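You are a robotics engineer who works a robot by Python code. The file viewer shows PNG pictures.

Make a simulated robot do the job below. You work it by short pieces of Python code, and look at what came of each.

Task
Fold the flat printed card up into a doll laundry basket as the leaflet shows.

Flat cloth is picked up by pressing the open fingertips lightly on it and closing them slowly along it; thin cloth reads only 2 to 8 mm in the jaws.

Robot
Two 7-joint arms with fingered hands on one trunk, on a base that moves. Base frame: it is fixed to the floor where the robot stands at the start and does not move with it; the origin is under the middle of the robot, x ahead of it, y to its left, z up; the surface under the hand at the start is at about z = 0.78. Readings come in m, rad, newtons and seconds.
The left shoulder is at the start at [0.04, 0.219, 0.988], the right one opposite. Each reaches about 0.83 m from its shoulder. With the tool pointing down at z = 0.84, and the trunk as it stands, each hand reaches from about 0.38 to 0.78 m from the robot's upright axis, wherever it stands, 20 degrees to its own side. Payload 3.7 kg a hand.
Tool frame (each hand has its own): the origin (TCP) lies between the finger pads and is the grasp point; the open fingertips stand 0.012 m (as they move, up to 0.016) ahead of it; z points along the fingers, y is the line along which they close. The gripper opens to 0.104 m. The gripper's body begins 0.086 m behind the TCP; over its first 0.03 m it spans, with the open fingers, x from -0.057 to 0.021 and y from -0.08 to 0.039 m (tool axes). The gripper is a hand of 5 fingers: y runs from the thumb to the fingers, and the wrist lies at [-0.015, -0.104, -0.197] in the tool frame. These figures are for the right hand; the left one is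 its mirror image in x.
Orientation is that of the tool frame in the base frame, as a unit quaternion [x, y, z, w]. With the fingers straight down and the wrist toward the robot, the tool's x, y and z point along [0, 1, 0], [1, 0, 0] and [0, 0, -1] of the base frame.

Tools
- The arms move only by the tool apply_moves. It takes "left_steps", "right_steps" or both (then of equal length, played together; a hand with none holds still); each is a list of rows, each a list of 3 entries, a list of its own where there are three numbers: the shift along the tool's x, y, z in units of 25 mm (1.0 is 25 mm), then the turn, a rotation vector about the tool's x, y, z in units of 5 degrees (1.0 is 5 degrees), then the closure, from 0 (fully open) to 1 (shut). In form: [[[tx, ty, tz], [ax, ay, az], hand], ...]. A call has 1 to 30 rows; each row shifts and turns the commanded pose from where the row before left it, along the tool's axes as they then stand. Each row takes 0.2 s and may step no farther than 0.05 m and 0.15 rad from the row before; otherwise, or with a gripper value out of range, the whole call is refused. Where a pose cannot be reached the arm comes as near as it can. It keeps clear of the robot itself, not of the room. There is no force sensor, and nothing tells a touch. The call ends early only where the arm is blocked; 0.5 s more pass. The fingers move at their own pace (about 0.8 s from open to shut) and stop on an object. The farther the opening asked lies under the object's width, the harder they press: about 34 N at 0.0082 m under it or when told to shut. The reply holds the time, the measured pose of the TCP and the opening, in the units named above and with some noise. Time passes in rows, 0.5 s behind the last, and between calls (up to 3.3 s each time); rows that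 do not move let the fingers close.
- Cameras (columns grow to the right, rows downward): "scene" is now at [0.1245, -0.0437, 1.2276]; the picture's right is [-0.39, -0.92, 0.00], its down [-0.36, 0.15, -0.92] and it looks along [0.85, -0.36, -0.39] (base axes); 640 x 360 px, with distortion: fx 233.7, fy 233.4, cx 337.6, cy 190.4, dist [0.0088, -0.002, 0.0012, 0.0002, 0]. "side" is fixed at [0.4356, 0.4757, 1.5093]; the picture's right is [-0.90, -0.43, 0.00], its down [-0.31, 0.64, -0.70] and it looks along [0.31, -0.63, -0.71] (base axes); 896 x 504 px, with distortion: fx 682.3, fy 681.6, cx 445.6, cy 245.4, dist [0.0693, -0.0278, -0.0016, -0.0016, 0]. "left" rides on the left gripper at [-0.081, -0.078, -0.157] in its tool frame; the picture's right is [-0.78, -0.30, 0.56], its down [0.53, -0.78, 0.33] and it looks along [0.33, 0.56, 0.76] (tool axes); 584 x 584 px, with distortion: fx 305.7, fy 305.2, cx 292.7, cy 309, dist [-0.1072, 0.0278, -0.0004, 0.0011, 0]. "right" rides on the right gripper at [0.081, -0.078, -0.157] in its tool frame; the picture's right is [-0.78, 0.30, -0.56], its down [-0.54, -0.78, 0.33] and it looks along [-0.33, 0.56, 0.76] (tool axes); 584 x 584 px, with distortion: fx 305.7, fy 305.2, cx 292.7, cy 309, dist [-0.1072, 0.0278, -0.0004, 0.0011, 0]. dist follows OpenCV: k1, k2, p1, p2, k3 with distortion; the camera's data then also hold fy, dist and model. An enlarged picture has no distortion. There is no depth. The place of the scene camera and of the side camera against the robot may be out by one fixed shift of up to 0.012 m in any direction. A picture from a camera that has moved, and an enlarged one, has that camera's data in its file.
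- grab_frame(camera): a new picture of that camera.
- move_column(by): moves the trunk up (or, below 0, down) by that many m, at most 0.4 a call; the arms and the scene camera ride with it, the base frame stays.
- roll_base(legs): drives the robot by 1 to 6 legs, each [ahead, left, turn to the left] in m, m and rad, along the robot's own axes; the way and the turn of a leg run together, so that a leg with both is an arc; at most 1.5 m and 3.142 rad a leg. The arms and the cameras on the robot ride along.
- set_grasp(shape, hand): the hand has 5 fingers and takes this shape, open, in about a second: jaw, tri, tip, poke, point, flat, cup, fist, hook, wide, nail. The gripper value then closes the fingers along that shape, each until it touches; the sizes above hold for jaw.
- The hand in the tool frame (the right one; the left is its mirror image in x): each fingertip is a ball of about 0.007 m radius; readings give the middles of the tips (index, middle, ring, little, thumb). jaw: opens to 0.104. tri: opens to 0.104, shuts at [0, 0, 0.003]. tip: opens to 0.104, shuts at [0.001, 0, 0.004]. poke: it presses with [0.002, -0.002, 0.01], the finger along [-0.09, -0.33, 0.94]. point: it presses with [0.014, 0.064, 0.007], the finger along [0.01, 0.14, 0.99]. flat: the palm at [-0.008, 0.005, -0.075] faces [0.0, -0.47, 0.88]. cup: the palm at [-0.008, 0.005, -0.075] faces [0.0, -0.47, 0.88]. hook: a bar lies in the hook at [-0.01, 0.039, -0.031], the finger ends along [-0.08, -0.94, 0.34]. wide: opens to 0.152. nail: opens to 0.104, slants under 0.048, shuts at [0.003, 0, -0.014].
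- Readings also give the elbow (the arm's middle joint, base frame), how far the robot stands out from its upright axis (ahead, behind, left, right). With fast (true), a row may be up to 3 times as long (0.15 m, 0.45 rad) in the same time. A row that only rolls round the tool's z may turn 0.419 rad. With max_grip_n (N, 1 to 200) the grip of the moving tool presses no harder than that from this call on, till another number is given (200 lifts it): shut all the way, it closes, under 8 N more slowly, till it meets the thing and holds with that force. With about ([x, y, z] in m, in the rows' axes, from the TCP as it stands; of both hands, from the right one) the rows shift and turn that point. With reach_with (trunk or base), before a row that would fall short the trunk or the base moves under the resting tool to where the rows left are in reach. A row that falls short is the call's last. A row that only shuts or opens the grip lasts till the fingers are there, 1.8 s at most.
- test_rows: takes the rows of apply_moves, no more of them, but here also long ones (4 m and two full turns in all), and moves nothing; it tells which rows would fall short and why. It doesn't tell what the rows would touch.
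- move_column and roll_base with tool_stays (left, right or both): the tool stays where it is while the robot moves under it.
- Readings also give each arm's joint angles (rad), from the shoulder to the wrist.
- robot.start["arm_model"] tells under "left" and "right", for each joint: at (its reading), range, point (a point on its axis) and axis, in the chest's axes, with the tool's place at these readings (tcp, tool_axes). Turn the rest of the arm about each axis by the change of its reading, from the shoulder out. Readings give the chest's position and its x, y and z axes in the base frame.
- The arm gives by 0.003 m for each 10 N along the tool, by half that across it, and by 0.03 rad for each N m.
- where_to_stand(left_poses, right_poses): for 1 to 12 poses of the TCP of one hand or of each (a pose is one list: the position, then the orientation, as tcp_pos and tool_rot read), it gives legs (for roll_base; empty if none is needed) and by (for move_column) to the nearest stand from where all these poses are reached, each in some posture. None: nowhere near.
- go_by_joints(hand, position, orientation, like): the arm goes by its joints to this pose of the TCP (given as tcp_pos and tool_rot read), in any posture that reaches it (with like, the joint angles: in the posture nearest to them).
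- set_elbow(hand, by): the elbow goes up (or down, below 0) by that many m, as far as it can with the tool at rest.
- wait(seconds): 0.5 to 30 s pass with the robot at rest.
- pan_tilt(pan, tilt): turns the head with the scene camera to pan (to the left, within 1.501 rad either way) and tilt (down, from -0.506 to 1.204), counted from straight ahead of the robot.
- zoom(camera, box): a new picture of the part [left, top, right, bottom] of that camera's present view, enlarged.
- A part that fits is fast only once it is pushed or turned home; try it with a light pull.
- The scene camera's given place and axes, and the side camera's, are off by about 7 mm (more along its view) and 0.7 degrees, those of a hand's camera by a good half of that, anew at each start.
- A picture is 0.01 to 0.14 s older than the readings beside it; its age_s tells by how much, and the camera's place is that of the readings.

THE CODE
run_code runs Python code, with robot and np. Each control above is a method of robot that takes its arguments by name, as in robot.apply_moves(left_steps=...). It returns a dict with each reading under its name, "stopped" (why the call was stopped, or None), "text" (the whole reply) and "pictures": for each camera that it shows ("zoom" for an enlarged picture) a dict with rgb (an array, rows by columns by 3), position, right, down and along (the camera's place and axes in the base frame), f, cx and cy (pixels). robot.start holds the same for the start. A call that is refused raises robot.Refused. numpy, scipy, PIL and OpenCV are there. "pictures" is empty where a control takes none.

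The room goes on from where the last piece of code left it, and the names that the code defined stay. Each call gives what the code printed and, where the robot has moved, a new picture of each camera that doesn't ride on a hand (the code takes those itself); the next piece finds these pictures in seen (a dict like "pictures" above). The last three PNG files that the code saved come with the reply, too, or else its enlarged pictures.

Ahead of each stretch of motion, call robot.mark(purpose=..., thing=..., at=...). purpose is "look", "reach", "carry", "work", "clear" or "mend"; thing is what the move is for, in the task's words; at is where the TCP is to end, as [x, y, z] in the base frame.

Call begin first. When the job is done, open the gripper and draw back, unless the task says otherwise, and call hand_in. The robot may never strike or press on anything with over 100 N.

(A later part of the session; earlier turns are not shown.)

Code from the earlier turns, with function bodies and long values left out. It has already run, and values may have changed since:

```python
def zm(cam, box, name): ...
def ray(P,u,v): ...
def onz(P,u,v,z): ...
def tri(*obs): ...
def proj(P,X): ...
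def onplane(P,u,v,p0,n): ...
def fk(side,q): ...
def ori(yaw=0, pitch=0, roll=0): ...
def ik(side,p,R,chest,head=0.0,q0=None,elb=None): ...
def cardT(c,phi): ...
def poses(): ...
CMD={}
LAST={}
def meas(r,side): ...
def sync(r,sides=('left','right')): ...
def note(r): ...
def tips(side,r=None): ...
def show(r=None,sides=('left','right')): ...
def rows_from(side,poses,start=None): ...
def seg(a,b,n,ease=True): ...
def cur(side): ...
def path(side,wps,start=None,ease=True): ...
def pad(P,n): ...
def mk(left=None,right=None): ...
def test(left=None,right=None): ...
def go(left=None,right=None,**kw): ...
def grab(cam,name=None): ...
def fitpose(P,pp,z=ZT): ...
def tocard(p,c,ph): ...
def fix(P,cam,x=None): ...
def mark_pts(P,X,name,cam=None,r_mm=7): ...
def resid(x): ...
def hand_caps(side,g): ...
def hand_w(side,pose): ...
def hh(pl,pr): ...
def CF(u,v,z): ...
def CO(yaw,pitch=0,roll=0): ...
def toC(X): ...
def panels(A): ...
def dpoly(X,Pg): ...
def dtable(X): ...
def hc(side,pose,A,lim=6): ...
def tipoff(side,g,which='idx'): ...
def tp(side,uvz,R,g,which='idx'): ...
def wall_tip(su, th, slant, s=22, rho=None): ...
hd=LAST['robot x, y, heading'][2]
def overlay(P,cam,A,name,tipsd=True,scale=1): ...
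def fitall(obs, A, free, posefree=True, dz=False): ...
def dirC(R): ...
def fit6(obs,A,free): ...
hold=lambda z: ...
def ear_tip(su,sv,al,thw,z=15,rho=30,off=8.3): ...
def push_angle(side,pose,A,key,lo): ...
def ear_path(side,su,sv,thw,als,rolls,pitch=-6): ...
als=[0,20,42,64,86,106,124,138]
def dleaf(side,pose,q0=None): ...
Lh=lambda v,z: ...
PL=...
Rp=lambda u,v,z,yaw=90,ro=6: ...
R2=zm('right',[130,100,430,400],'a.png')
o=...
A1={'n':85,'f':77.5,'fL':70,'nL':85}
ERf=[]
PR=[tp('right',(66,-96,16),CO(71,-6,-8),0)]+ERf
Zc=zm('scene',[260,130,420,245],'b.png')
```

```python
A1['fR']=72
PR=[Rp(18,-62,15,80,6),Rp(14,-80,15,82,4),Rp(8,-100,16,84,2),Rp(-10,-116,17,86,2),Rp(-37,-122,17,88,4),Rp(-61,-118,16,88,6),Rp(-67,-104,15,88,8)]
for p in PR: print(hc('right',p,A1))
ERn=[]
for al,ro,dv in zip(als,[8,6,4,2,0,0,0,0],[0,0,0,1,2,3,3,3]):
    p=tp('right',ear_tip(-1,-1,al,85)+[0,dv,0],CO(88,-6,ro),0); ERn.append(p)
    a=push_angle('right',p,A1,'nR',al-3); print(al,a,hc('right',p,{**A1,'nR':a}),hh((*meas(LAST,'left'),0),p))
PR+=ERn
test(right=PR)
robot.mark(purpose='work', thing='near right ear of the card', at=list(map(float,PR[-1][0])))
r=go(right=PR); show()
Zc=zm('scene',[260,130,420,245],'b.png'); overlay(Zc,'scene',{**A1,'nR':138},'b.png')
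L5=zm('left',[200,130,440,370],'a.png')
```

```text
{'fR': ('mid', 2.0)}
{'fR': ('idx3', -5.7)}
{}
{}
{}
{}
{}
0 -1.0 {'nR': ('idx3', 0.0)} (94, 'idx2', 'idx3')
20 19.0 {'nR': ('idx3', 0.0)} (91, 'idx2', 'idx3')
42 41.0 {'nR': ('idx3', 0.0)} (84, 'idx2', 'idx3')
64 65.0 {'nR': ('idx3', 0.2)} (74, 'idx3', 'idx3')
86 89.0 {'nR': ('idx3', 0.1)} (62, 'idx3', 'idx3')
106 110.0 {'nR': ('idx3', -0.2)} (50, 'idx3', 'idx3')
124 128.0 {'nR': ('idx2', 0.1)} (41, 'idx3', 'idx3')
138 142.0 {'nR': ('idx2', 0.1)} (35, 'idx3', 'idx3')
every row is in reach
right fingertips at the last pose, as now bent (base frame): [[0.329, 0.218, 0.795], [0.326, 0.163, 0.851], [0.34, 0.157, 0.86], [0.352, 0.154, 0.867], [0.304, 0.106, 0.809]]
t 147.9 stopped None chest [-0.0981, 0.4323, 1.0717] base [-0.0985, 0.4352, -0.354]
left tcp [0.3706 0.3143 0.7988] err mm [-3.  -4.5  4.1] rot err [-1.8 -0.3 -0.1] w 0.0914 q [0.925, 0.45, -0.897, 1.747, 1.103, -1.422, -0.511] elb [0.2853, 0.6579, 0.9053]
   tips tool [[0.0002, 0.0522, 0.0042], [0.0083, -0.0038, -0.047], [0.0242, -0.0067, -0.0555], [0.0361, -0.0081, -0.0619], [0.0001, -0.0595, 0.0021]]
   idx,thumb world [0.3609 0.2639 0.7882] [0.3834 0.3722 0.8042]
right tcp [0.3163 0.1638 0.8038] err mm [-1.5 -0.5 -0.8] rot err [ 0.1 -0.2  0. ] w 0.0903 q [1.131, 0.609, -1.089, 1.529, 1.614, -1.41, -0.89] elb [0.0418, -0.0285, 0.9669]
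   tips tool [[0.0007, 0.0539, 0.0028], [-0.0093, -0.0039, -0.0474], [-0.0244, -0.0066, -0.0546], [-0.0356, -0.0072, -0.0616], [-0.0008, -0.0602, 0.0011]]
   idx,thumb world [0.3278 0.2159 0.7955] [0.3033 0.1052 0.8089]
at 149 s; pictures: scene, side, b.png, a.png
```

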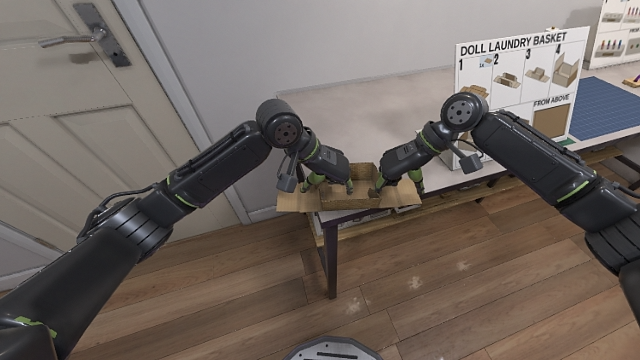

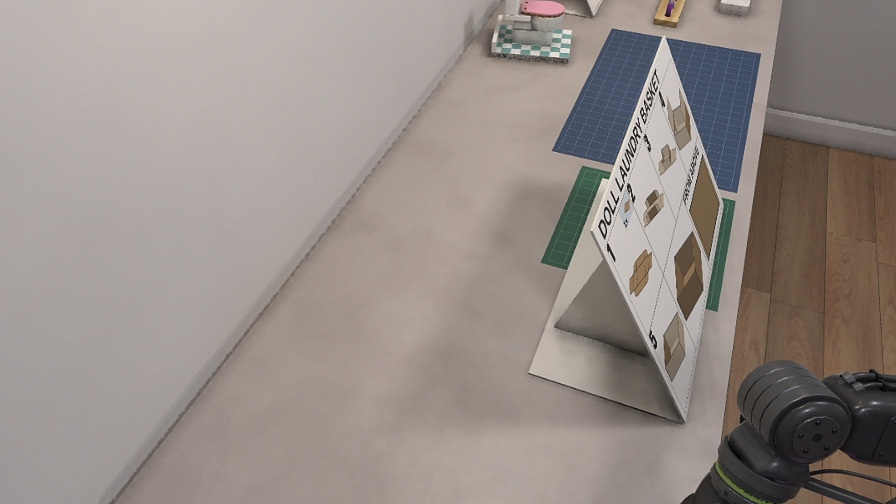

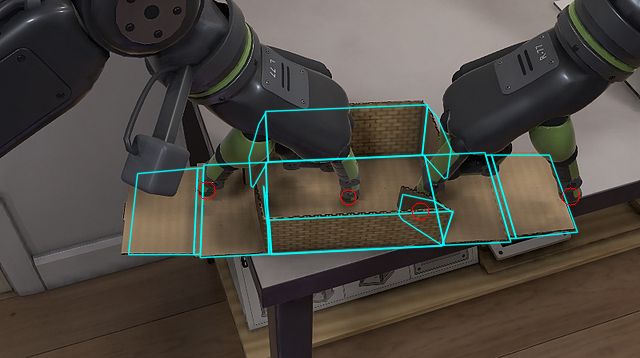

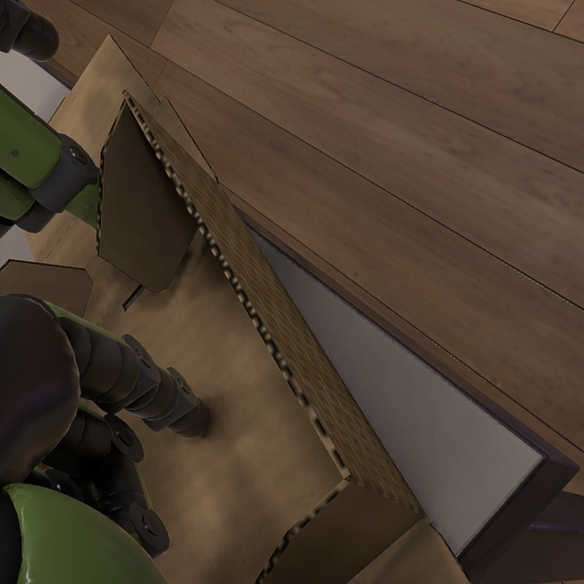

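```python
o=[('scene',Zc,None,(-40.4,174,0),(121,253)),('scene',Zc,None,(-40.4,-174,0),(574,231)),('scene',Zc,'f',3,(423,101)),('scene',Zc,'n',2,(264,219)),('scene',Zc,'n',3,(445,211)),('left',L5,None,(-40.4,-174,0),(110,34)),('left',L5,None,(-46.5,-119.5,0),(167,97)),('left',L5,None,(-46.5,66.5,0),(424,519)),('left',L5,'n',2,(347,479))]
CARD,AW=fitall(o,{'n':85,'f':78},['n','f'])
def end_tip(sv,be,R,s=17,rho=45,gap=9.8):
    d=dirC(R); b=np.radians(be); e=np.array([0,sv*np.cos(b),np.sin(b)]); pn=np.array([0,-sv*np.sin(b),np.cos(b)])
    n=np.cross(d,e); n/=np.linalg.norm(n); n*=np.sign(n@pn)
    E=np.array([-46.5,sv*67.5,-0.75])+rho*e
    return E-n*gap+s*d
A2={'n':85,'f':77,'fL':70,'nL':85,'fR':72,'nR':70}
Re=CO(60,0,30); print(dirC(Re))
ER=[]
bes=(0,8,17,27,38,50,62,74,85,93)
for be in bes:
    t=end_tip(-1,be,Re,s=np.interp(be,[0,40,90],[17,22,26]),rho=np.interp(be,[0,90],[44,42]))
    p=tp('right',t,Re,0); ER.append(p)
    print(be,t.round(0),hc('right',p,{**A2,'eR':be,'nR':max(70,be),'fR':max(70,be)}),hh((*meas(LAST,'left'),0),p))
PR=[Rp(-16,-60,15,88,0),Rp(-18,-78,16,84,4),Rp(-28,-96,18,78,10),tp('right',(-46,-108,18),CO(71,-3,17),0),tp('right',(-62,-112,12),CO(65,-1,24),0),tp('right',(-66,-112,-2),Re,0),tp('right',(-60,-112,-15),Re,0),tp('right',(-53,-112,-20),Re,0)]
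for p in PR: print(hc('right',p,A2),dleaf('right',p))
test(right=PR+ER)
```

```text
pose [361.3879 264.4272 -11.5023] {'n': 84.1, 'f': 69.9} res [ 1.5  0.5 -0.6  1.7 -0.9  0.4 -0.4  1.6  2.   1.6  0.4  1.1 -0.6  0.6  0.2 -0.1 -2.6  1.9]
[ 0.5594  0.0119 -0.8288]
0 [ -45. -111.  -20.] {'eR': ('idx2', 2.0)} (102, 'idx3', 'idx3')
8 [ -45. -111.  -15.] {'eR': ('idx2', 1.9)} (101, 'idx3', 'idx3')
17 [ -44. -111.   -9.] {'eR': ('idx2', 1.9)} (100, 'idx3', 'idx3')
27 [ -43. -109.   -3.] {'eR': ('idx2', 1.6), 'pR': ('ring', 5.3)} (97, 'idx3', 'idx3')
38 [ -42. -105.    3.] {'eR': ('idx2', 1.3), 'pR': ('lit', -1.0), 'table': ('idx3', 5.4)} (93, 'idx3', 'idx3')
50 [ -40. -100.    9.] {'eR': ('idx2', 0.9), 'pR': ('lit', -3.9)} (87, 'idx2', 'idx3')
62 [-39. -94.  13.] {'eR': ('idx2', 0.4), 'pR': ('lit', 2.6)} (81, 'idx2', 'idx3')
74 [-36. -88.  17.] {'eR': ('idx2', -0.2), 'sR': ('idx2', 5.4)} (73, 'idx2', 'idx3')
85 [-33. -81.  19.] {'n': ('idx2', 4.3), 'nR': ('idx2', 3.8), 'eR': ('idx2', -0.9), 'sR': ('idx2', 4.1)} (65, 'idx2', 'idx3')
93 [-31. -75.  20.] {'n': ('idx2', -1.6), 'nR': ('idx2', -1.6), 'eR': ('idx2', -1.7), 'sR': ('idx2', 3.1), 'pR': ('idx2', 5.5)} (59, 'idx2', 'idx3')
{'nR': ('idx2', 1.8)} (130, np.float64(0.0), np.float64(1.47), np.float64(-1.42))
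{'nR': ('idx3', -6.4)} (136, np.float64(0.0), np.float64(1.59), np.float64(-1.35))
{} (144, np.float64(0.0), np.float64(1.8), np.float64(-1.23))
{} (165, np.float64(0.0), np.float64(2.02), np.float64(-1.07))
{} (187, np.float64(0.0), np.float64(2.21), np.float64(-0.98))
{} (197, np.float64(0.0), np.float64(2.3), np.float64(-1.0))
{} (189, np.float64(0.0), np.float64(2.26), np.float64(-0.97))
{} (183, np.float64(0.0), np.float64(2.23), np.float64(-0.97))
every row is in reach
right fingertips at the last pose, as now bent (base frame): [[0.31, 0.189, 0.8], [0.262, 0.162, 0.848], [0.267, 0.154, 0.863], [0.271, 0.148, 0.875], [0.237, 0.109, 0.802]]
at 151 s; pictures: scene, side
```

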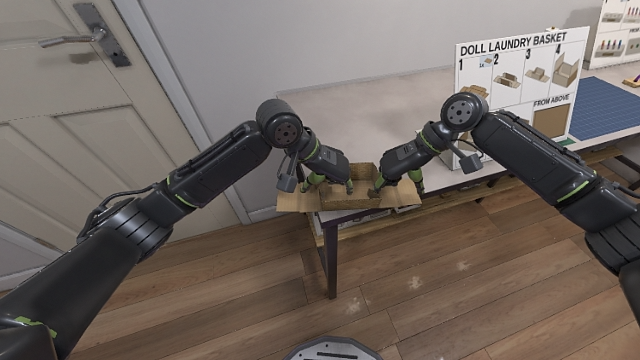

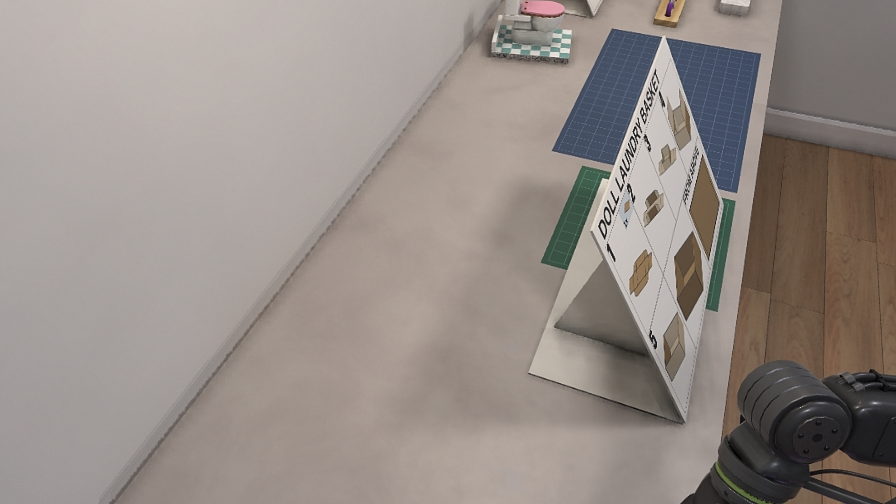

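```python
for yw,ro in ((58,37),(52,32),(62,40)):
    Re=CO(yw,0,ro); print(yw,ro,dirC(Re))
    for be in bes:
        t=end_tip(-1,be,Re,s=np.interp(be,[0,40,90],[16,20,24]),rho=np.interp(be,[0,90],[44,42]),gap=np.interp(be,[0,70],[8.6,9.6]))
        p=tp('right',t,Re,0)
        print('  ',be,t.round(0),hc('right',p,{**A2,'eR':be,'nR':max(70,be),'fR':max(70,be)}),dleaf('right',p)[2] if be==0 else '')
    print(dleaf('right',tp('right',(-64,-112,-2),Re,0)))
```

```text
58 37 [ 0.6421 -0.0593 -0.7643]
   0 [ -43. -112.  -19.] {'eR': ('idx2', 0.8)} 2.26
   8 [ -42. -113.  -13.] {'eR': ('idx2', 0.8)} 
   17 [ -42. -112.   -7.] {'eR': ('idx2', 0.8)} 
   27 [ -41. -110.   -1.] {'eR': ('idx2', 0.8), 'table': ('idx3', 5.4)} 
   38 [ -40. -107.    6.] {'eR': ('idx2', 0.7), 'pR': ('ring', 5.7), 'table': ('idx3', 5.8)} 
   50 [ -39. -102.   12.] {'eR': ('idx2', 0.4), 'pR': ('lit', 0.3)} 
   62 [-38. -96.  17.] {'eR': ('idx2', 0.1), 'pR': ('lit', 5.7)} 
   74 [-36. -89.  20.] {'eR': ('idx2', -0.4), 'sR': ('idx2', 5.7)} 
   85 [-33. -82.  22.] {'n': ('idx2', 3.9), 'nR': ('idx2', 3.9), 'eR': ('idx2', -0.9), 'sR': ('idx2', 4.8)} 
   93 [-31. -76.  23.] {'n': ('idx2', -2.0), 'nR': ('idx2', -2.0), 'eR': ('idx2', -1.3), 'sR': ('idx2', 4.0)} 
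(203, np.float64(0.0), np.float64(2.35), np.float64(-1.05))
52 32 [ 0.5782 -0.0837 -0.8116]
   0 [ -44. -113.  -19.] {'eR': ('idx2', 0.6)} 2.27
   8 [ -44. -113.  -13.] {'eR': ('idx2', 0.6)} 
   17 [ -43. -112.   -7.] {'eR': ('idx2', 0.6)} 
   27 [ -43. -110.   -1.] {'eR': ('idx2', 0.6)} 
   38 [ -42. -107.    5.] {'eR': ('idx2', 0.6), 'pR': ('lit', 5.8)} 
   50 [ -41. -102.   11.] {'eR': ('idx2', 0.3), 'pR': ('lit', 1.5)} 
   62 [-40. -96.  16.] {'eR': ('idx2', -0.0)} 
   74 [-38. -89.  19.] {'eR': ('idx2', -0.5), 'sR': ('idx2', 5.5)} 
   85 [-35. -82.  21.] {'n': ('idx2', 3.4), 'nR': ('idx2', 3.4), 'eR': ('idx2', -1.1), 'sR': ('idx2', 4.5)} 
   93 [-33. -77.  22.] {'n': ('idx2', -2.3), 'nR': ('idx2', -2.3), 'eR': ('idx2', -1.4), 'sR': ('idx2', 3.6)} 
(205, np.float64(0.0), np.float64(2.36), np.float64(-1.16))
62 40 [ 0.6793 -0.0327 -0.7331]
   0 [ -42. -112.  -18.] {'eR': ('idx2', 0.9)} 2.24
   8 [ -41. -112.  -13.] {'eR': ('idx2', 0.9)} 
   17 [ -41. -112.   -7.] {'eR': ('idx2', 0.9), 'table': ('idx3', 5.5)} 
   27 [ -40. -110.   -0.] {'eR': ('idx2', 0.9), 'table': ('idx3', 4.3)} 
   38 [ -39. -106.    6.] {'eR': ('idx2', 0.8), 'pR': ('ring', 5.2), 'table': ('idx3', 5.0)} 
   50 [ -38. -102.   12.] {'eR': ('idx2', 0.5), 'pR': ('lit', -0.1)} 
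   62 [-36. -96.  17.] {'eR': ('idx2', 0.1), 'pR': ('lit', 4.7)} 
   74 [-34. -89.  21.] {'eR': ('idx2', -0.3), 'sR': ('idx2', 5.8)} 
   85 [-32. -81.  23.] {'n': ('idx2', 4.2), 'nR': ('idx2', 4.1), 'eR': ('idx2', -0.9), 'sR': ('idx2', 4.9)} 
   93 [-30. -76.  24.] {'n': ('idx2', -1.7), 'nR': ('idx2', -1.7), 'eR': ('idx2', -1.3), 'sR': ('idx2', 4.2)} 
(195, np.float64(0.0), np.float64(2.34), np.float64(-0.97))
at 151 s; pictures: none, as the robot has not moved
```

```python
Re=CO(54,0,34)
ER=[tp('right',end_tip(-1,be,Re,s=np.interp(be,[0,40,90],[16,20,24]),rho=np.interp(be,[0,90],[44,42]),gap=np.interp(be,[0,70],[8.4,9.2])),Re,0) for be in bes]
PR=[Rp(-16,-60,15,88,0),Rp(-17,-78,16,84,4),Rp(-22,-95,18,78,9),tp('right',(-36,-106,18),CO(71,-4,14),0),tp('right',(-52,-112,17),CO(65,-2,20),0),tp('right',(-64,-113,9),CO(60,-1,26),0),tp('right',(-66,-113,-3),CO(56,0,31),0),tp('right',(-60,-113,-15),Re,0),tp('right',(-52,-113,-19),Re,0)]
for p in PR: print(hc('right',p,A2))
test(right=PR+ER)
robot.mark(purpose='work', thing='right end wall of the card', at=list(map(float,ER[-1][0])))
r=go(right=PR+ER[:6]); show()
Zc=zm('scene',[260,130,420,245],'b.png'); overlay(Zc,'scene',{**A2,'eR':50},'c.png')
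L5=zm('left',[200,110,440,350],'a.png')
```

```text
{'nR': ('idx2', 1.8)}
{'nR': ('idx3', -6.7)}
{}
{}
{}
{}
{}
{}
{}
every row is in reach
right fingertips at the last pose, as now bent (base frame): [[0.307, 0.188, 0.802], [0.254, 0.169, 0.85], [0.258, 0.161, 0.865], [0.261, 0.156, 0.877], [0.226, 0.116, 0.805]]
t 157.0 stopped None chest [-0.0968, 0.4321, 1.0707] base [-0.0985, 0.4352, -0.354]
left tcp [0.3711 0.3147 0.799 ] err mm [-2.5 -4.1  4.3] rot err [-1.7 -0.4  0.1] w 0.0919 q [0.925, 0.45, -0.897, 1.744, 1.101, -1.421, -0.513] elb [0.2853, 0.6579, 0.9053]
   tips tool [[0.0002, 0.0519, 0.0043], [0.0083, -0.0038, -0.047], [0.0242, -0.0067, -0.0555], [0.0361, -0.0081, -0.0619], [0.0005, -0.0599, 0.0011]]
   idx,thumb world [0.3617 0.2646 0.7883] [0.3839 0.3728 0.8056]
right tcp [0.2573 0.1344 0.793 ] err mm [-1.   0.  -1.6] rot err [-0.1  0.1 -0.1] w 0.0967 q [0.74, 0.969, -1.061, 2.32, 0.496, -1.103, 0.012] elb [-0.092, -0.069, 0.9359]
   tips tool [[0.0, 0.0564, 0.0029], [-0.0093, -0.0039, -0.0474], [-0.0244, -0.0066, -0.0546], [-0.0356, -0.0072, -0.0616], [-0.0008, -0.0602, 0.0011]]
   idx,thumb world [0.3001 0.1712 0.7905] [0.2137 0.0929 0.7927]
at 158 s; pictures: scene, side, b.png, c.png, a.png
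```

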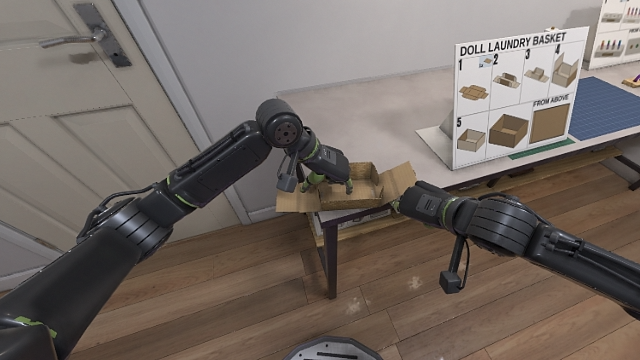

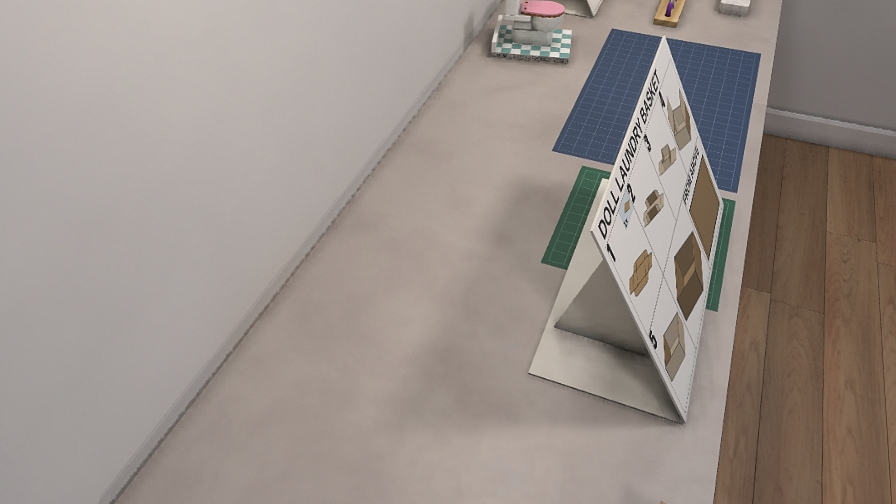

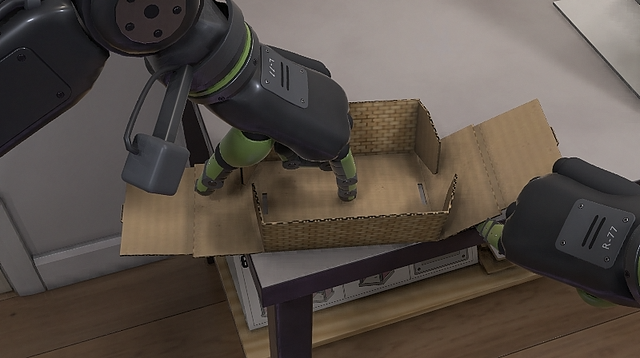

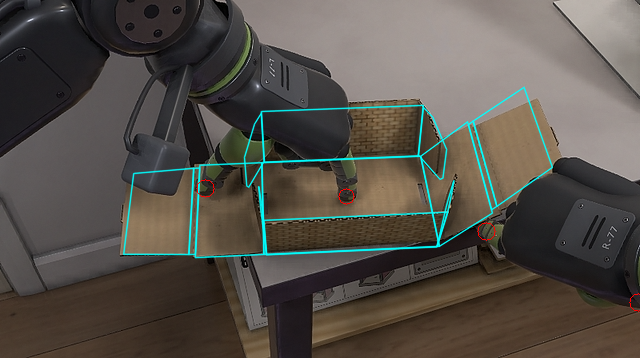

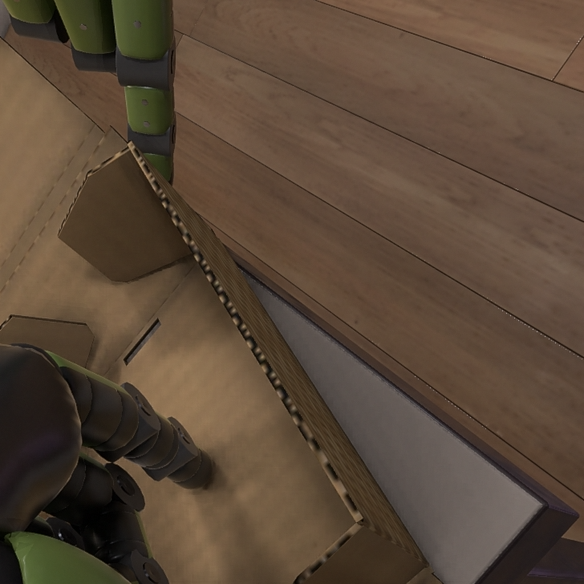

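```python
r=go(right=ER[6:]); show()
Zc=zm('scene',[270,120,430,235],'b.png'); overlay(Zc,'scene',{**A2,'eR':90,'nR':90,'fR':90},'c.png')
L5=zm('left',[180,90,420,330],'a.png')
```

```text
t 160.9 stopped None chest [-0.0966, 0.4322, 1.0707] base [-0.0985, 0.4352, -0.354]
left tcp [0.3715 0.3152 0.8   ] err mm [-2.1 -3.6  5.3] rot err [-1.7 -0.4  0.1] w 0.0915 q [0.925, 0.45, -0.897, 1.745, 1.101, -1.421, -0.513] elb [0.2853, 0.6579, 0.9053]
   tips tool [[0.0008, 0.0495, 0.0051], [0.0083, -0.0038, -0.047], [0.0242, -0.0067, -0.0555], [0.0361, -0.0081, -0.0619], [0.0005, -0.0599, 0.0011]]
   idx,thumb world [0.3633 0.2674 0.7889] [0.3843 0.3733 0.8066]
right tcp [0.2712 0.1581 0.8067] err mm [0.5 0.4 0.9] rot err [-0.2  0.  -0. ] w 0.0989 q [0.789, 0.866, -1.066, 2.313, 0.494, -1.208, 0.026] elb [-0.0596, -0.0577, 0.9258]
   tips tool [[-0.0013, 0.0604, 0.0014], [-0.0093, -0.0039, -0.0474], [-0.0244, -0.0066, -0.0546], [-0.0356, -0.0072, -0.0616], [-0.0008, -0.0602, 0.0011]]
   idx,thumb world [0.317  0.1975 0.8062] [0.2277 0.1165 0.8064]
at 162 s; pictures: scene, side, b.png, c.png, a.png
```

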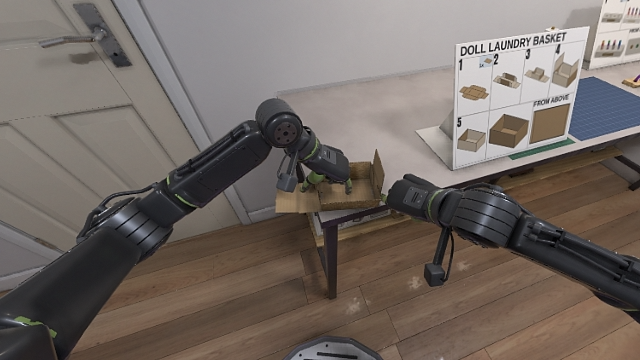

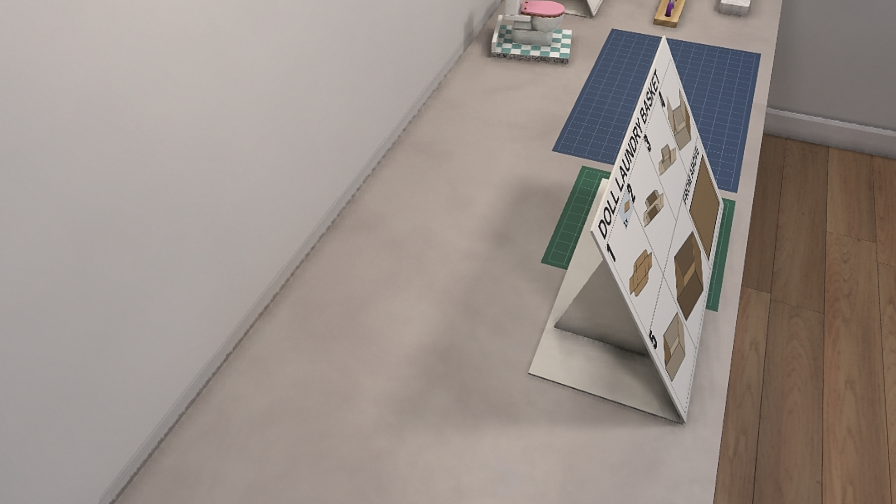

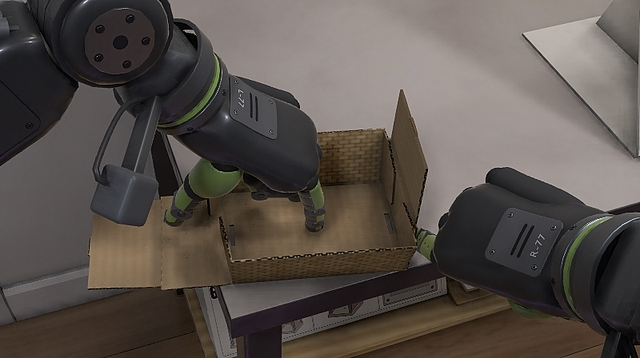

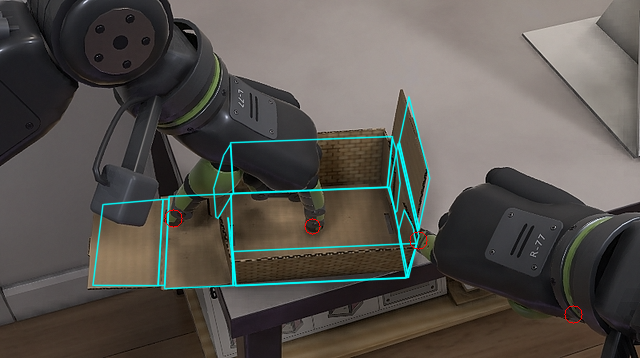

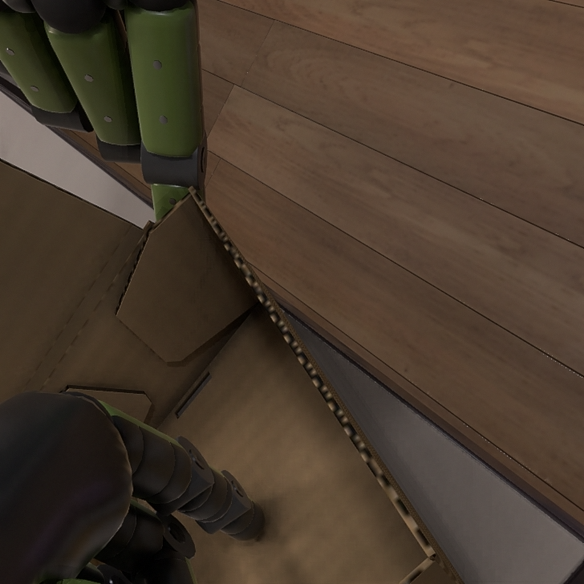

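```python
o=[('scene',Zc,None,(-40.4,174,0),(88,288)),('scene',Zc,'f',3,(385,129)),('scene',Zc,'n',2,(229,261)),('scene',Zc,'n',3,(416,247)),('scene',Zc,None,(-46.5,119.5,0),(163,289)),('scene',Zc,'pR',3,(402,89)),('scene',Zc,None,(0,-63,0),(390,223)),('left',L5,None,(0,-63,0),(193,395)),('left',L5,'n',2,(431,556)),('left',L5,'n',3,(192,189))]
CARD,AW=fitall(o,{'n':85,'f':78,'eR':90},['n','f','eR'])
A3={'n':78,'f':74,'fL':70,'nL':85,'fR':75,'nR':75,'eR':54}
Rh2=CO(90,0,10); gH=0.8
PR=[ER[8],ER[7],ER[6],ER[5],tp('right',(-50,-107,12),Re,0),tp('right',(-68,-102,24),Re,0.1)]
PR+=path('right',[(*tp('right',(-80,-72,56),CO(62,0,29),0.4),3),(*tp('right',(-58,-36,76),CO(76,0,20),0.7),3),(*tp('right',(-14,-15,68),Rh2,gH),3),(*tp('right',(-10,-15,22),Rh2,gH),4)],start=PR[-1],ease=False)
ReL=CO(-54,0,-34)
PL=[cur('left')]*5+path('left',[(*tp('left',(-3,3,22),CO(-90,-9,-10),0),2),(*tp('left',(-6,14,60),CO(-86,-7,-12),0),3),(*tp('left',(-30,66,68),CO(-74,-4,-20),0),3),(*tp('left',(-62,108,44),CO(-62,-1,-28),0),3),(*tp('left',(-67,113,10),CO(-56,0,-32),0),3)],ease=False)
for i,(a,b) in enumerate(zip(PL,PR)): print(i,hc('left',a,A3),hc('right',b,A3) if i>3 else '',hh(a,b))
print(hc('right',tp('right',(-10,-15,9),Rh2,gH),A3), dleaf('left',PL[-1]))
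test(left=PL,right=PR)
```

```text
pose [376.0769 265.6241  -6.9497] {'n': 61.5, 'f': 92.2, 'eR': 94.2} res [ 3.1 -3.3 -2.9  0.9  4.6  4.7  0.6  0.4  0.9 -5.1  6.1 47.7 -5.  -9.7 -9.7 12.1 -0.3 -1.7 -2.2  7.1]
0 {'floor': ('idx3', -4.7), 'table': ('idx3', -3.2)}  (72, 'idx2', 'idx3')
1 {'floor': ('idx3', -4.7), 'table': ('idx3', -3.2)}  (80, 'idx2', 'idx3')
2 {'floor': ('idx3', -4.7), 'table': ('idx3', -3.2)}  (87, 'idx2', 'idx3')
3 {'floor': ('idx3', -4.7), 'table': ('idx3', -3.2)}  (93, 'idx2', 'idx3')
4 {'floor': ('idx3', -4.7), 'table': ('idx3', -3.2)} {} (93, 'idx2', 'idx2')
5 {'floor': ('idx3', 5.1)} {} (100, 'idx2', 'idx2')
6 {} {} (99, 'idx2', 'idx2')
7 {} {} (95, 'idx2', 'idx2')
8 {} {} (91, 'idx2', 'idx2')
9 {} {} (77, 'idx1', 'mid')
10 {} {} (67, 'idx1', 'mid')
11 {} {} (61, 'idx1', 'idx1')
12 {} {} (65, 'idx1', 'idx1')
13 {} {} (73, 'idx2', 'idx1')
14 {} {} (90, 'idx2', 'idx1')
15 {} {} (105, 'idx2', 'idx1')
16 {} {} (108, 'idx2', 'idx1')
17 {} {} (110, 'idx2', 'idx1')
18 {} {} (112, 'idx2', 'idx1')
{'floor': ('th3', 1.9), 'table': ('th3', 3.4)} (418, np.float64(0.0), np.float64(2.51), np.float64(-1.69))
left hand would fall short: row 16 (row 16: joint 4 at its end (1 is at the shoulder); short by 0.004 m and 0.017 rad; another posture of the arm reaches the last pose; with reach_with the robot looks for a place from which the rows are in reach)
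left fingertips at the last pose, as now bent (base frame): [[0.318, 0.394, 0.787], [0.276, 0.433, 0.836], [0.283, 0.44, 0.852], [0.288, 0.444, 0.863], [0.267, 0.491, 0.79]]
right fingertips at the last pose, as now bent (base frame): [[0.369, 0.295, 0.805], [0.361, 0.232, 0.855], [0.374, 0.227, 0.865], [0.385, 0.225, 0.874], [0.354, 0.176, 0.806]]
at 164 s; pictures: scene, side
```

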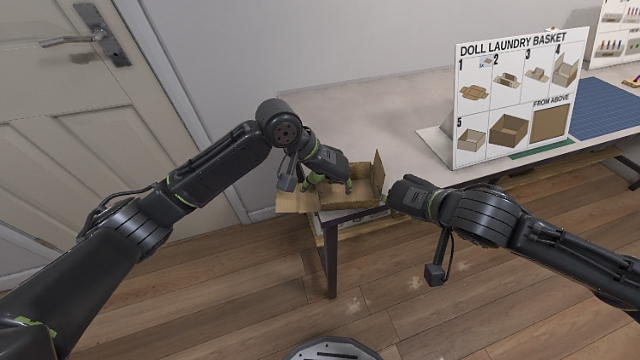

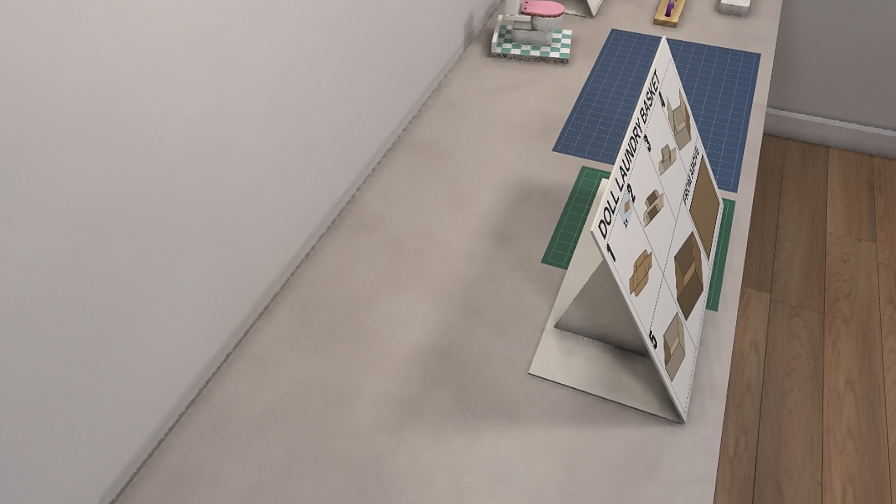

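```python
CARD=[np.array([0.3614,0.2644]),-11.5]
o[5]=('scene',Zc,'pR',2,(402,89))
CARD,AW=fitall(o,{'n':80,'f':75,'eR':90},['n','f','eR'])
ch=np.array(LAST['chest position'])
for yw,pt,ro in ((-54,0,-34),(-65,0,-30),(-75,-10,-30),(-90,-20,-32),(-60,-5,-26),(-70,-8,-26)):
    R=CO(yw,pt,ro); p=tp('left',(-62,113,0),R,0); q,e,er,P_=ik('left',p[0],p[1],ch,hd,LAST['left_joint angles'])
    print(yw,pt,ro,dirC(R),q.round(2),round(e,4),P_[5],np.linalg.norm(P_[5]-P_[1]))
    for be in (0,27,38,50,62,85):
        t=end_tip(1,be,R,s=np.interp(be,[0,40,90],[16,20,24]),rho=43,gap=9)
        print('    ',be,t.round(0),hc('left',tp('left',t,R,0),{**A3,'eL':be,'nL':90,'fL':max(be,70)},lim=4))
```

```text
pose [364.6828 266.6713  -9.6649] {'n': 73.2, 'f': 71.7, 'eR': 89.8} res [ 1.5 -0.4 -0.7  0.4  1.8  1.7 -0.1  2.4 -0.6 -0.1  0.1  2.3 -1.4  1.5 -1.4  1.  -1.7  0.6 -1.2  1.5]
-54 0 -34 [ 0.6034  0.0799 -0.7934] [ 0.39  0.66 -0.93  2.5   0.02 -1.64  0.16] 0.0 [0.1618 0.4901 0.9551] 0.23030935226132296
     0 [-44. 112. -19.] {'eL': ('idx2', 1.1)}
     27 [-42. 110.  -1.] {'eL': ('idx2', 0.7)}
     38 [-41. 107.   5.] {'eL': ('idx2', 0.5)}
     50 [-40. 102.  11.] {'eL': ('idx2', 0.0), 'pL': ('lit', 0.9)}
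     62 [-39.  96.  17.] {'eL': ('idx2', -0.5)}
     85 [-34.  82.  23.] {'n': ('idx2', 2.2), 'nL': ('idx2', 2.4), 'eL': ('idx2', -1.6), 'sL': ('idx2', 3.8)}
-65 0 -30 [ 0.5562 -0.0606 -0.8288] [ 0.34  0.79 -0.75  2.49  0.32 -1.4   0.  ] 0.0 [0.196  0.5222 0.9616] 0.2349024773111884
     0 [-45. 110. -19.] {'eL': ('idx2', 1.3)}
     27 [-43. 107.  -2.] {'eL': ('idx2', 0.9)}
     38 [-42. 104.   5.] {'eL': ('idx2', 0.7), 'pL': ('lit', -1.5)}
     50 [-41.  99.  11.] {'eL': ('idx2', 0.3), 'pL': ('lit', -6.9)}
     62 [-39.  93.  16.] {'eL': ('idx2', -0.3), 'pL': ('lit', 0.4)}
     85 [-34.  79.  22.] {'nL': ('idx2', 3.5), 'eL': ('idx2', -1.7), 'sL': ('idx2', 3.0)}
-75 -10 -30 [ 0.5104  0.0131 -0.8598] [ 0.55  0.79 -0.86  2.44  0.49 -1.53 -0.06] 0.0 [0.2121 0.5041 0.9834] 0.246936140089251
     0 [-46. 111. -19.] {'eL': ('idx2', 1.5)}
     27 [-44. 108.  -2.] {'eL': ('idx2', 1.2)}
     38 [-44. 105.   4.] {'eL': ('idx2', 1.1), 'pL': ('ring', 0.1)}
     50 [-43. 100.  10.] {'eL': ('idx2', 0.8), 'pL': ('lit', -9.3)}
     62 [-41.  94.  15.] {'eL': ('idx2', 0.3), 'pL': ('lit', -8.8)}
     85 [-36.  80.  21.] {'nL': ('idx2', 3.8), 'eL': ('idx2', -1.1), 'sL': ('idx2', 3.7)}
-90 -20 -32 [ 0.5291  0.0548 -0.8468] [ 0.7   0.78 -0.95  2.41  0.6  -1.57 -0.23] 0.0 [0.2224 0.4912 0.9954] 0.2577888752602072
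     0 [-46. 111. -19.] {'eL': ('idx2', 1.8)}
     27 [-44. 109.  -2.] {'eL': ('idx2', 1.6)}
     38 [-43. 106.   5.] {'eL': ('idx2', 1.4), 'pL': ('ring', 2.3)}
     50 [-42. 101.  11.] {'eL': ('idx2', 1.1), 'pL': ('ring', -5.4)}
     62 [-41.  95.  16.] {'eL': ('idx2', 0.8), 'pL': ('lit', -9.1)}
     85 [-36.  81.  21.] {'n': ('idx2', 4.0), 'nL': ('idx2', 3.9), 'eL': ('idx2', -0.5), 'pL': ('lit', 1.9)}
-60 -5 -26 [ 0.4743  0.0365 -0.8796] [ 0.48  0.7  -0.83  2.47  0.37 -1.63  0.14] 0.0 [0.1976 0.4962 0.9792] 0.2412126363824717
     0 [-47. 111. -19.] {'eL': ('idx2', 1.2)}
     27 [-45. 109.  -2.] {'eL': ('idx2', 0.8)}
     38 [-45. 105.   4.] {'eL': ('idx2', 0.7), 'pL': ('ring', 0.7)}
     50 [-44. 100.  10.] {'eL': ('idx2', 0.4), 'pL': ('lit', -7.3)}
     62 [-42.  94.  15.] {'eL': ('idx2', -0.1), 'pL': ('lit', -1.7)}
     85 [-37.  81.  21.] {'n': ('idx2', 3.1), 'nL': ('idx2', 2.9), 'eL': ('idx2', -1.5), 'sL': ('idx2', 3.2)}
-70 -8 -26 [ 0.4597  0.0034 -0.8881] [ 0.54  0.77 -0.82  2.43  0.53 -1.54  0.01] 0.0 [0.2171 0.5046 0.9857] 0.24987121263427287
     0 [-47. 111. -19.] {'eL': ('idx2', 1.4)}
     27 [-46. 108.  -2.] {'eL': ('idx2', 1.1)}
     38 [-45. 104.   4.] {'eL': ('idx2', 1.0), 'pL': ('ring', -1.4)}
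     50 [-44. 100.  10.] {'eL': ('idx2', 0.7), 'pL': ('lit', -9.6)}
     62 [-43.  94.  15.] {'eL': ('idx2', 0.2), 'pL': ('lit', -7.7)}
     85 [-37.  80.  20.] {'n': ('idx2', 4.0), 'nL': ('idx2', 3.7), 'eL': ('idx2', -1.3), 'sL': ('idx2', 3.3)}
at 164 s; pictures: none, as the robot has not moved
```

```python
old=[CARD[0].copy(),CARD[1]]
PR=[ER[8],ER[7],ER[6],ER[5],tp('right',(-52,-108,12),Re,0),tp('right',(-70,-104,24),Re,0.1)]
dvec=np.array([0.047,0.009,0])
PL=[cur('left')]*5+path('left',[(CMD['left'][0]+dvec,None,None,6)])
CARD=[old[0]+dvec[:2]*0.92,old[1]]
PR+=path('right',[(*tp('right',(-105,-85,56),CO(62,0,29),0.4),4),(*tp('right',(-66,-45,78),CO(76,0,20),0.7),4),(*tp('right',(-14,-15,70),Rh2,gH),5)],start=PR[-1],ease=False)
PL+=path('left',[(*tp('left',(0,5,22),CO(-90,-9,-10),0),2),(*tp('left',(-5,15,60),CO(-86,-7,-12),0),3),(*tp('left',(-30,66,68),CO(-74,-4,-20),0),3),(*tp('left',(-64,110,40),CO(-62,-1,-28),0),3),(*tp('left',(-70,113,20),CO(-57,0,-31),0),2)],start=PL[-1],ease=False)
for i,(a,b) in enumerate(zip(PL,pad(PR,len(PL)))):
    if i>9: print(i,hc('left',a,A3),hc('right',b,A3),hh(a,b))
test(left=PL,right=PR)
```

```text
10 {'floor': ('idx3', -4.7), 'table': ('idx3', -3.2)} {} (97, 'idx1', 'idx2')
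11 {'floor': ('idx3', 5.1)} {} (81, 'idx1', 'mid')
12 {} {} (65, 'idx1', 'mid')
13 {} {} (48, 'idx1', 'mid')
14 {} {} (38, 'idx1', 'mid')
15 {} {} (28, 'idx1', 'mid')
16 {} {} (31, 'idx1', 'mid')
17 {} {} (41, 'idx1', 'idx1')
18 {} {} (54, 'idx2', 'idx1')
19 {} {} (73, 'idx2', 'idx1')
20 {} {} (93, 'idx2', 'idx1')
21 {} {} (113, 'idx2', 'idx1')
22 {} {} (119, 'idx1', 'idx1')
23 {} {} (125, 'idx1', 'idx1')
every row is in reach
left fingertips at the last pose, as now bent (base frame): [[0.354, 0.405, 0.798], [0.315, 0.448, 0.846], [0.322, 0.455, 0.862], [0.327, 0.458, 0.873], [0.309, 0.506, 0.8]]
right fingertips at the last pose, as now bent (base frame): [[0.396, 0.306, 0.853], [0.389, 0.242, 0.903], [0.402, 0.238, 0.913], [0.412, 0.235, 0.922], [0.381, 0.187, 0.854]]
at 166 s; pictures: scene, side
```

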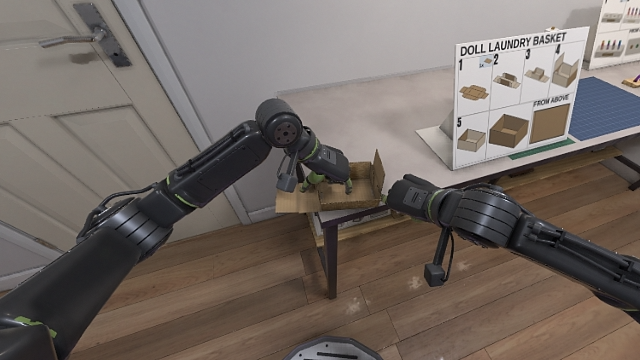

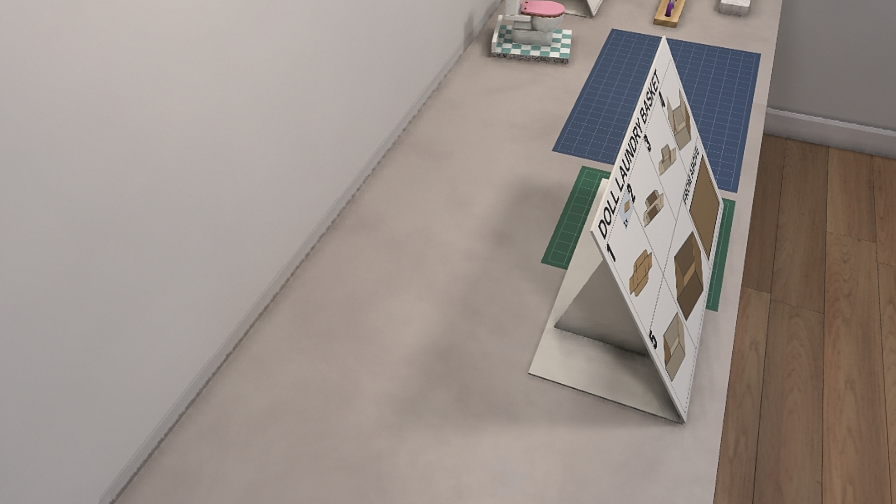

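```python
robot.mark(purpose='carry', thing='card with its right end wall raised', at=list(map(float,PL[10][0])))
r=go(left=PL[:11],right=PR[:11])
robot.mark(purpose='reach', thing='left end wall of the card', at=list(map(float,PL[-1][0])))
r=go(left=PL[11:],right=PR[11:]); show()
Zc=zm('scene',[265,120,425,235],'b.png'); overlay(Zc,'scene',A3,'c.png')
R2=zm('right',[150,200,400,500],'a.png')
```

```text
t 172.9 stopped None chest [-0.095, 0.4332, 1.0712] base [-0.0985, 0.4352, -0.354]
left tcp [0.3315 0.4514 0.8015] err mm [-2.5  0.5 -1.7] rot err [-0.2 -0.4 -0.2] w 0.099 q [0.532, 0.819, -0.876, 2.464, 0.305, -1.489, 0.182] elb [0.2088, 0.7897, 0.8842]
   tips tool [[-0.0001, 0.059, 0.0019], [0.0083, -0.0038, -0.047], [0.0242, -0.0067, -0.0555], [0.0361, -0.0081, -0.0619], [0.0007, -0.0604, 0.002]]
   idx,thumb world [0.3555 0.3975 0.8002] [0.3093 0.5076 0.7998]
right tcp [0.3899 0.2454 0.8552] err mm [ 0.9 -1.3  0. ] rot err [-0.2  0.   0. ] w 0.0197 q [1.215, 0.372, -1.052, 1.381, 1.58, -1.346, -0.981] elb [0.0976, 0.025, 0.9795]
   tips tool [[-0.0001, 0.0175, 0.004], [-0.0093, -0.0039, -0.0474], [-0.0246, -0.0071, -0.0554], [-0.0357, -0.0072, -0.0615], [-0.0001, -0.0177, 0.0039]]
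   idx,thumb world [0.3928 0.2627 0.8512] [0.3885 0.2277 0.8514]
at 173 s; pictures: scene, side, b.png, c.png, a.png
```

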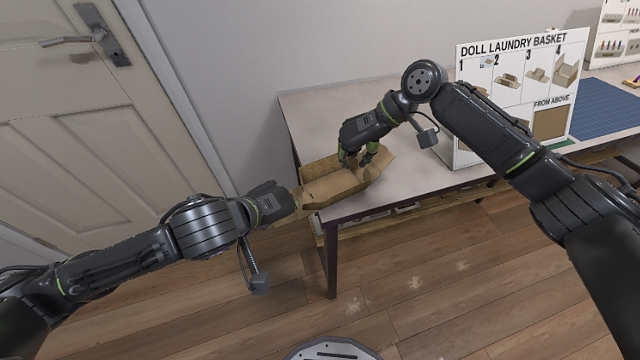

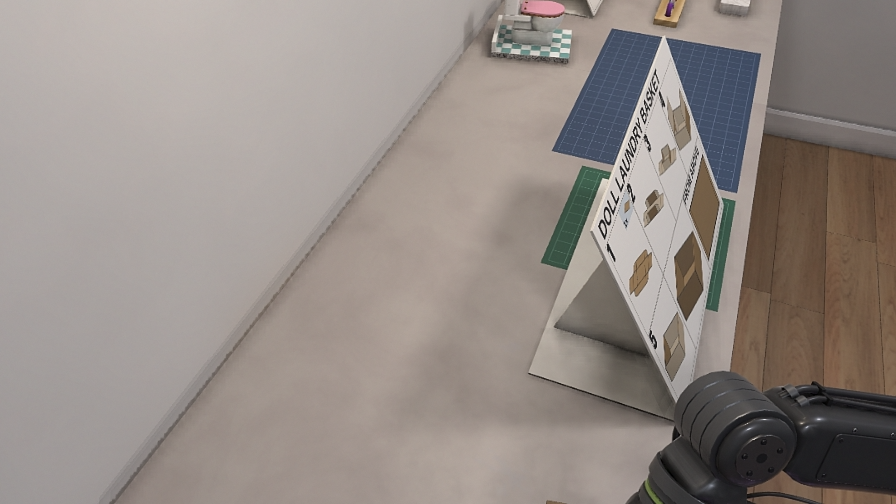

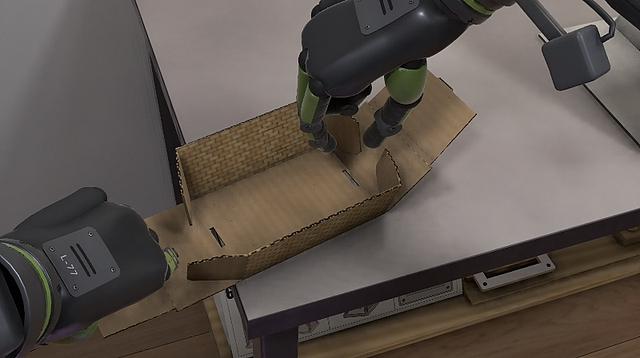

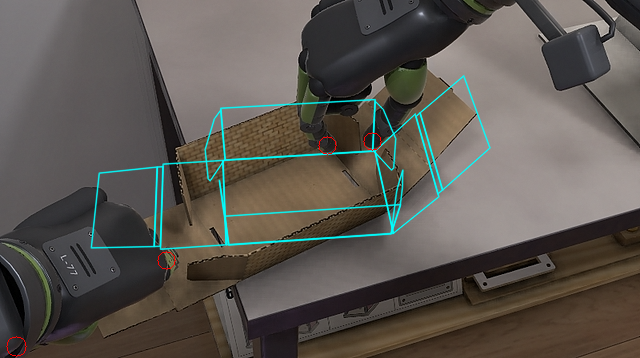

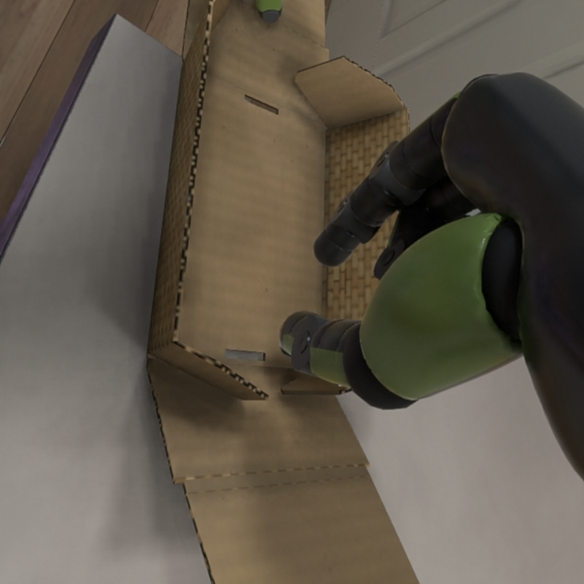

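```python
L5=grab('left','a.png')
L6=zm('left',[170,170,400,400],'b.png')
Zd=zm('scene',[275,170,345,215],'c.png')
```

```text
at 173 s; pictures: a.png, b.png, c.png
```

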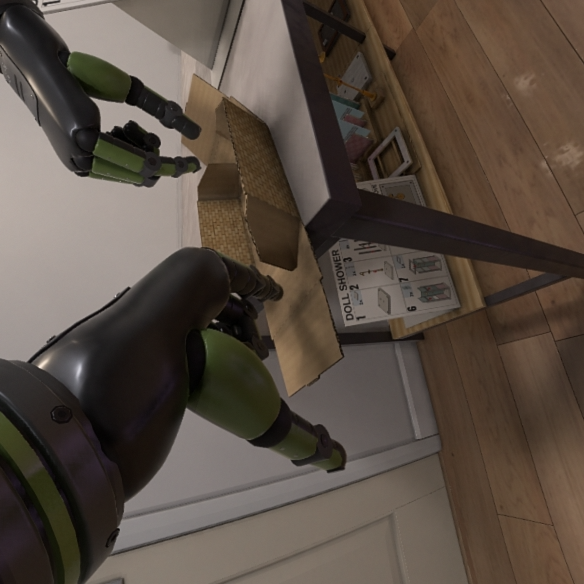

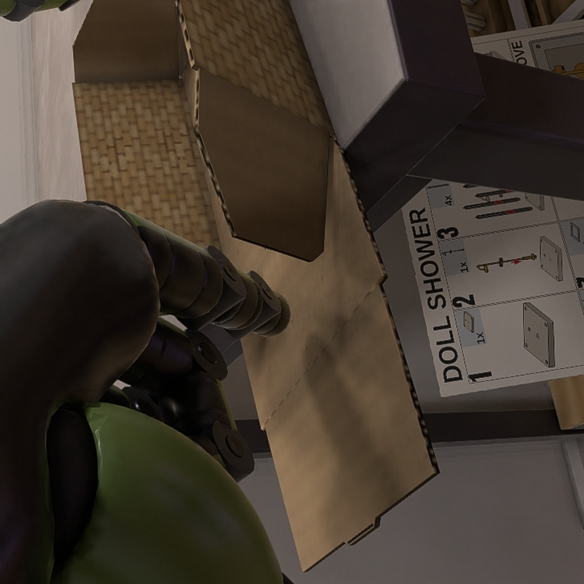

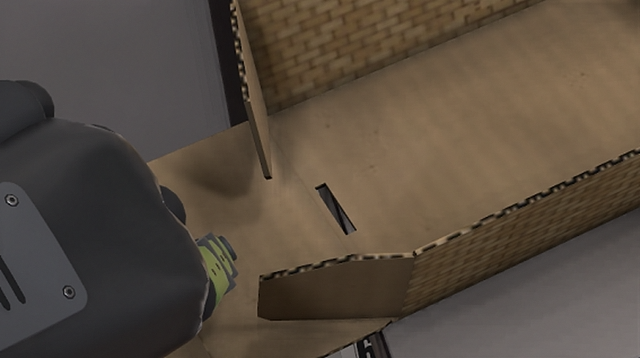

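```python
CARD=[np.array([0.39,0.29]),10.0]
o=[('scene',Zc,None,(0,63,0),(217,237)),('scene',Zc,None,(0,-63,0),(350,178)),('scene',Zc,'f',2,(177,149)),('scene',Zc,'n',2,(248,255)),('scene',Zc,'n',3,(401,184)),('scene',Zc,'pR',3,(477,114)),('scene',Zc,'eR',3,(432,167)),
('scene',Zd,'nL',3,(259,277)),('scene',Zd,'fL',2,(269,177)),('right',R2,None,(0,63,0),(262,104)),('right',R2,None,(0,-63,0),(246,355)),('right',R2,'n',3,(175,342)),('right',R2,'nR',3,(267,397)),('right',R2,'eR',3,(176,483)),('right',R2,'eR',2,(370,464)),('right',R2,'fL',3,(345,57)),('right',R2,'fR',2,(281,391)),
('left',L6,None,(-40.4,174,0),(437,472)),('left',L6,None,(40.4,174,0),(303,571)),('left',L6,'nL',3,(232,236)),('left',L6,'n',2,(195,68))]
CARD,A4=fitall(o,{'n':80,'f':75,'eR':45,'nL':30,'fL':70,'nR':70,'fR':70},['n','f','eR','nL','fL','nR','fR'])
print(toC(tips('left')[[0,4]]),toC(tips('right')[[0,4]]),'corner',toC([0.3,0.348,.78]))
print(hc('left',(*meas(LAST,'left'),0),A4,lim=15))
overlay(Zc,'scene',A4,'c.png')
```

```text
pose [396.8368 294.147   15.469 ] {'n': 76.1, 'f': 74.1, 'eR': 39.4, 'nL': 29.0, 'fL': 68.2, 'nR': 69.2, 'fR': 73.7} res [ 0.1  1.4 -0.7  1.9 -1.2  1.7 -1.2  0.9 -2.2  2.1 -2.5  1.5 -2.   2.4  0.2 -0.5 -2.   0.9 -0.1  3.3 -0.1  1.2  1.2  1.3 -0.5 -0.2  0.1 -0.3 -0.
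  1.4 -0.7  3.3  1.1 -0.1 -0.9 -2.3  0.3 -2.1  0.7 -0.8  0.3 -0.2]
[[-12.2533 110.6221  18.7164]
 [-27.4698 229.0504  18.2544]] [[-12.2907 -29.2661  69.7175]
 [-25.7175 -61.8042  69.9384]] corner [-78.9653  77.7302  -1.5   ]
{'nL': ('idx2', 7.7), 'eL': ('idx3', 11.7), 'sL': ('idx3', 13.2)}
at 173 s; pictures: c.png
```

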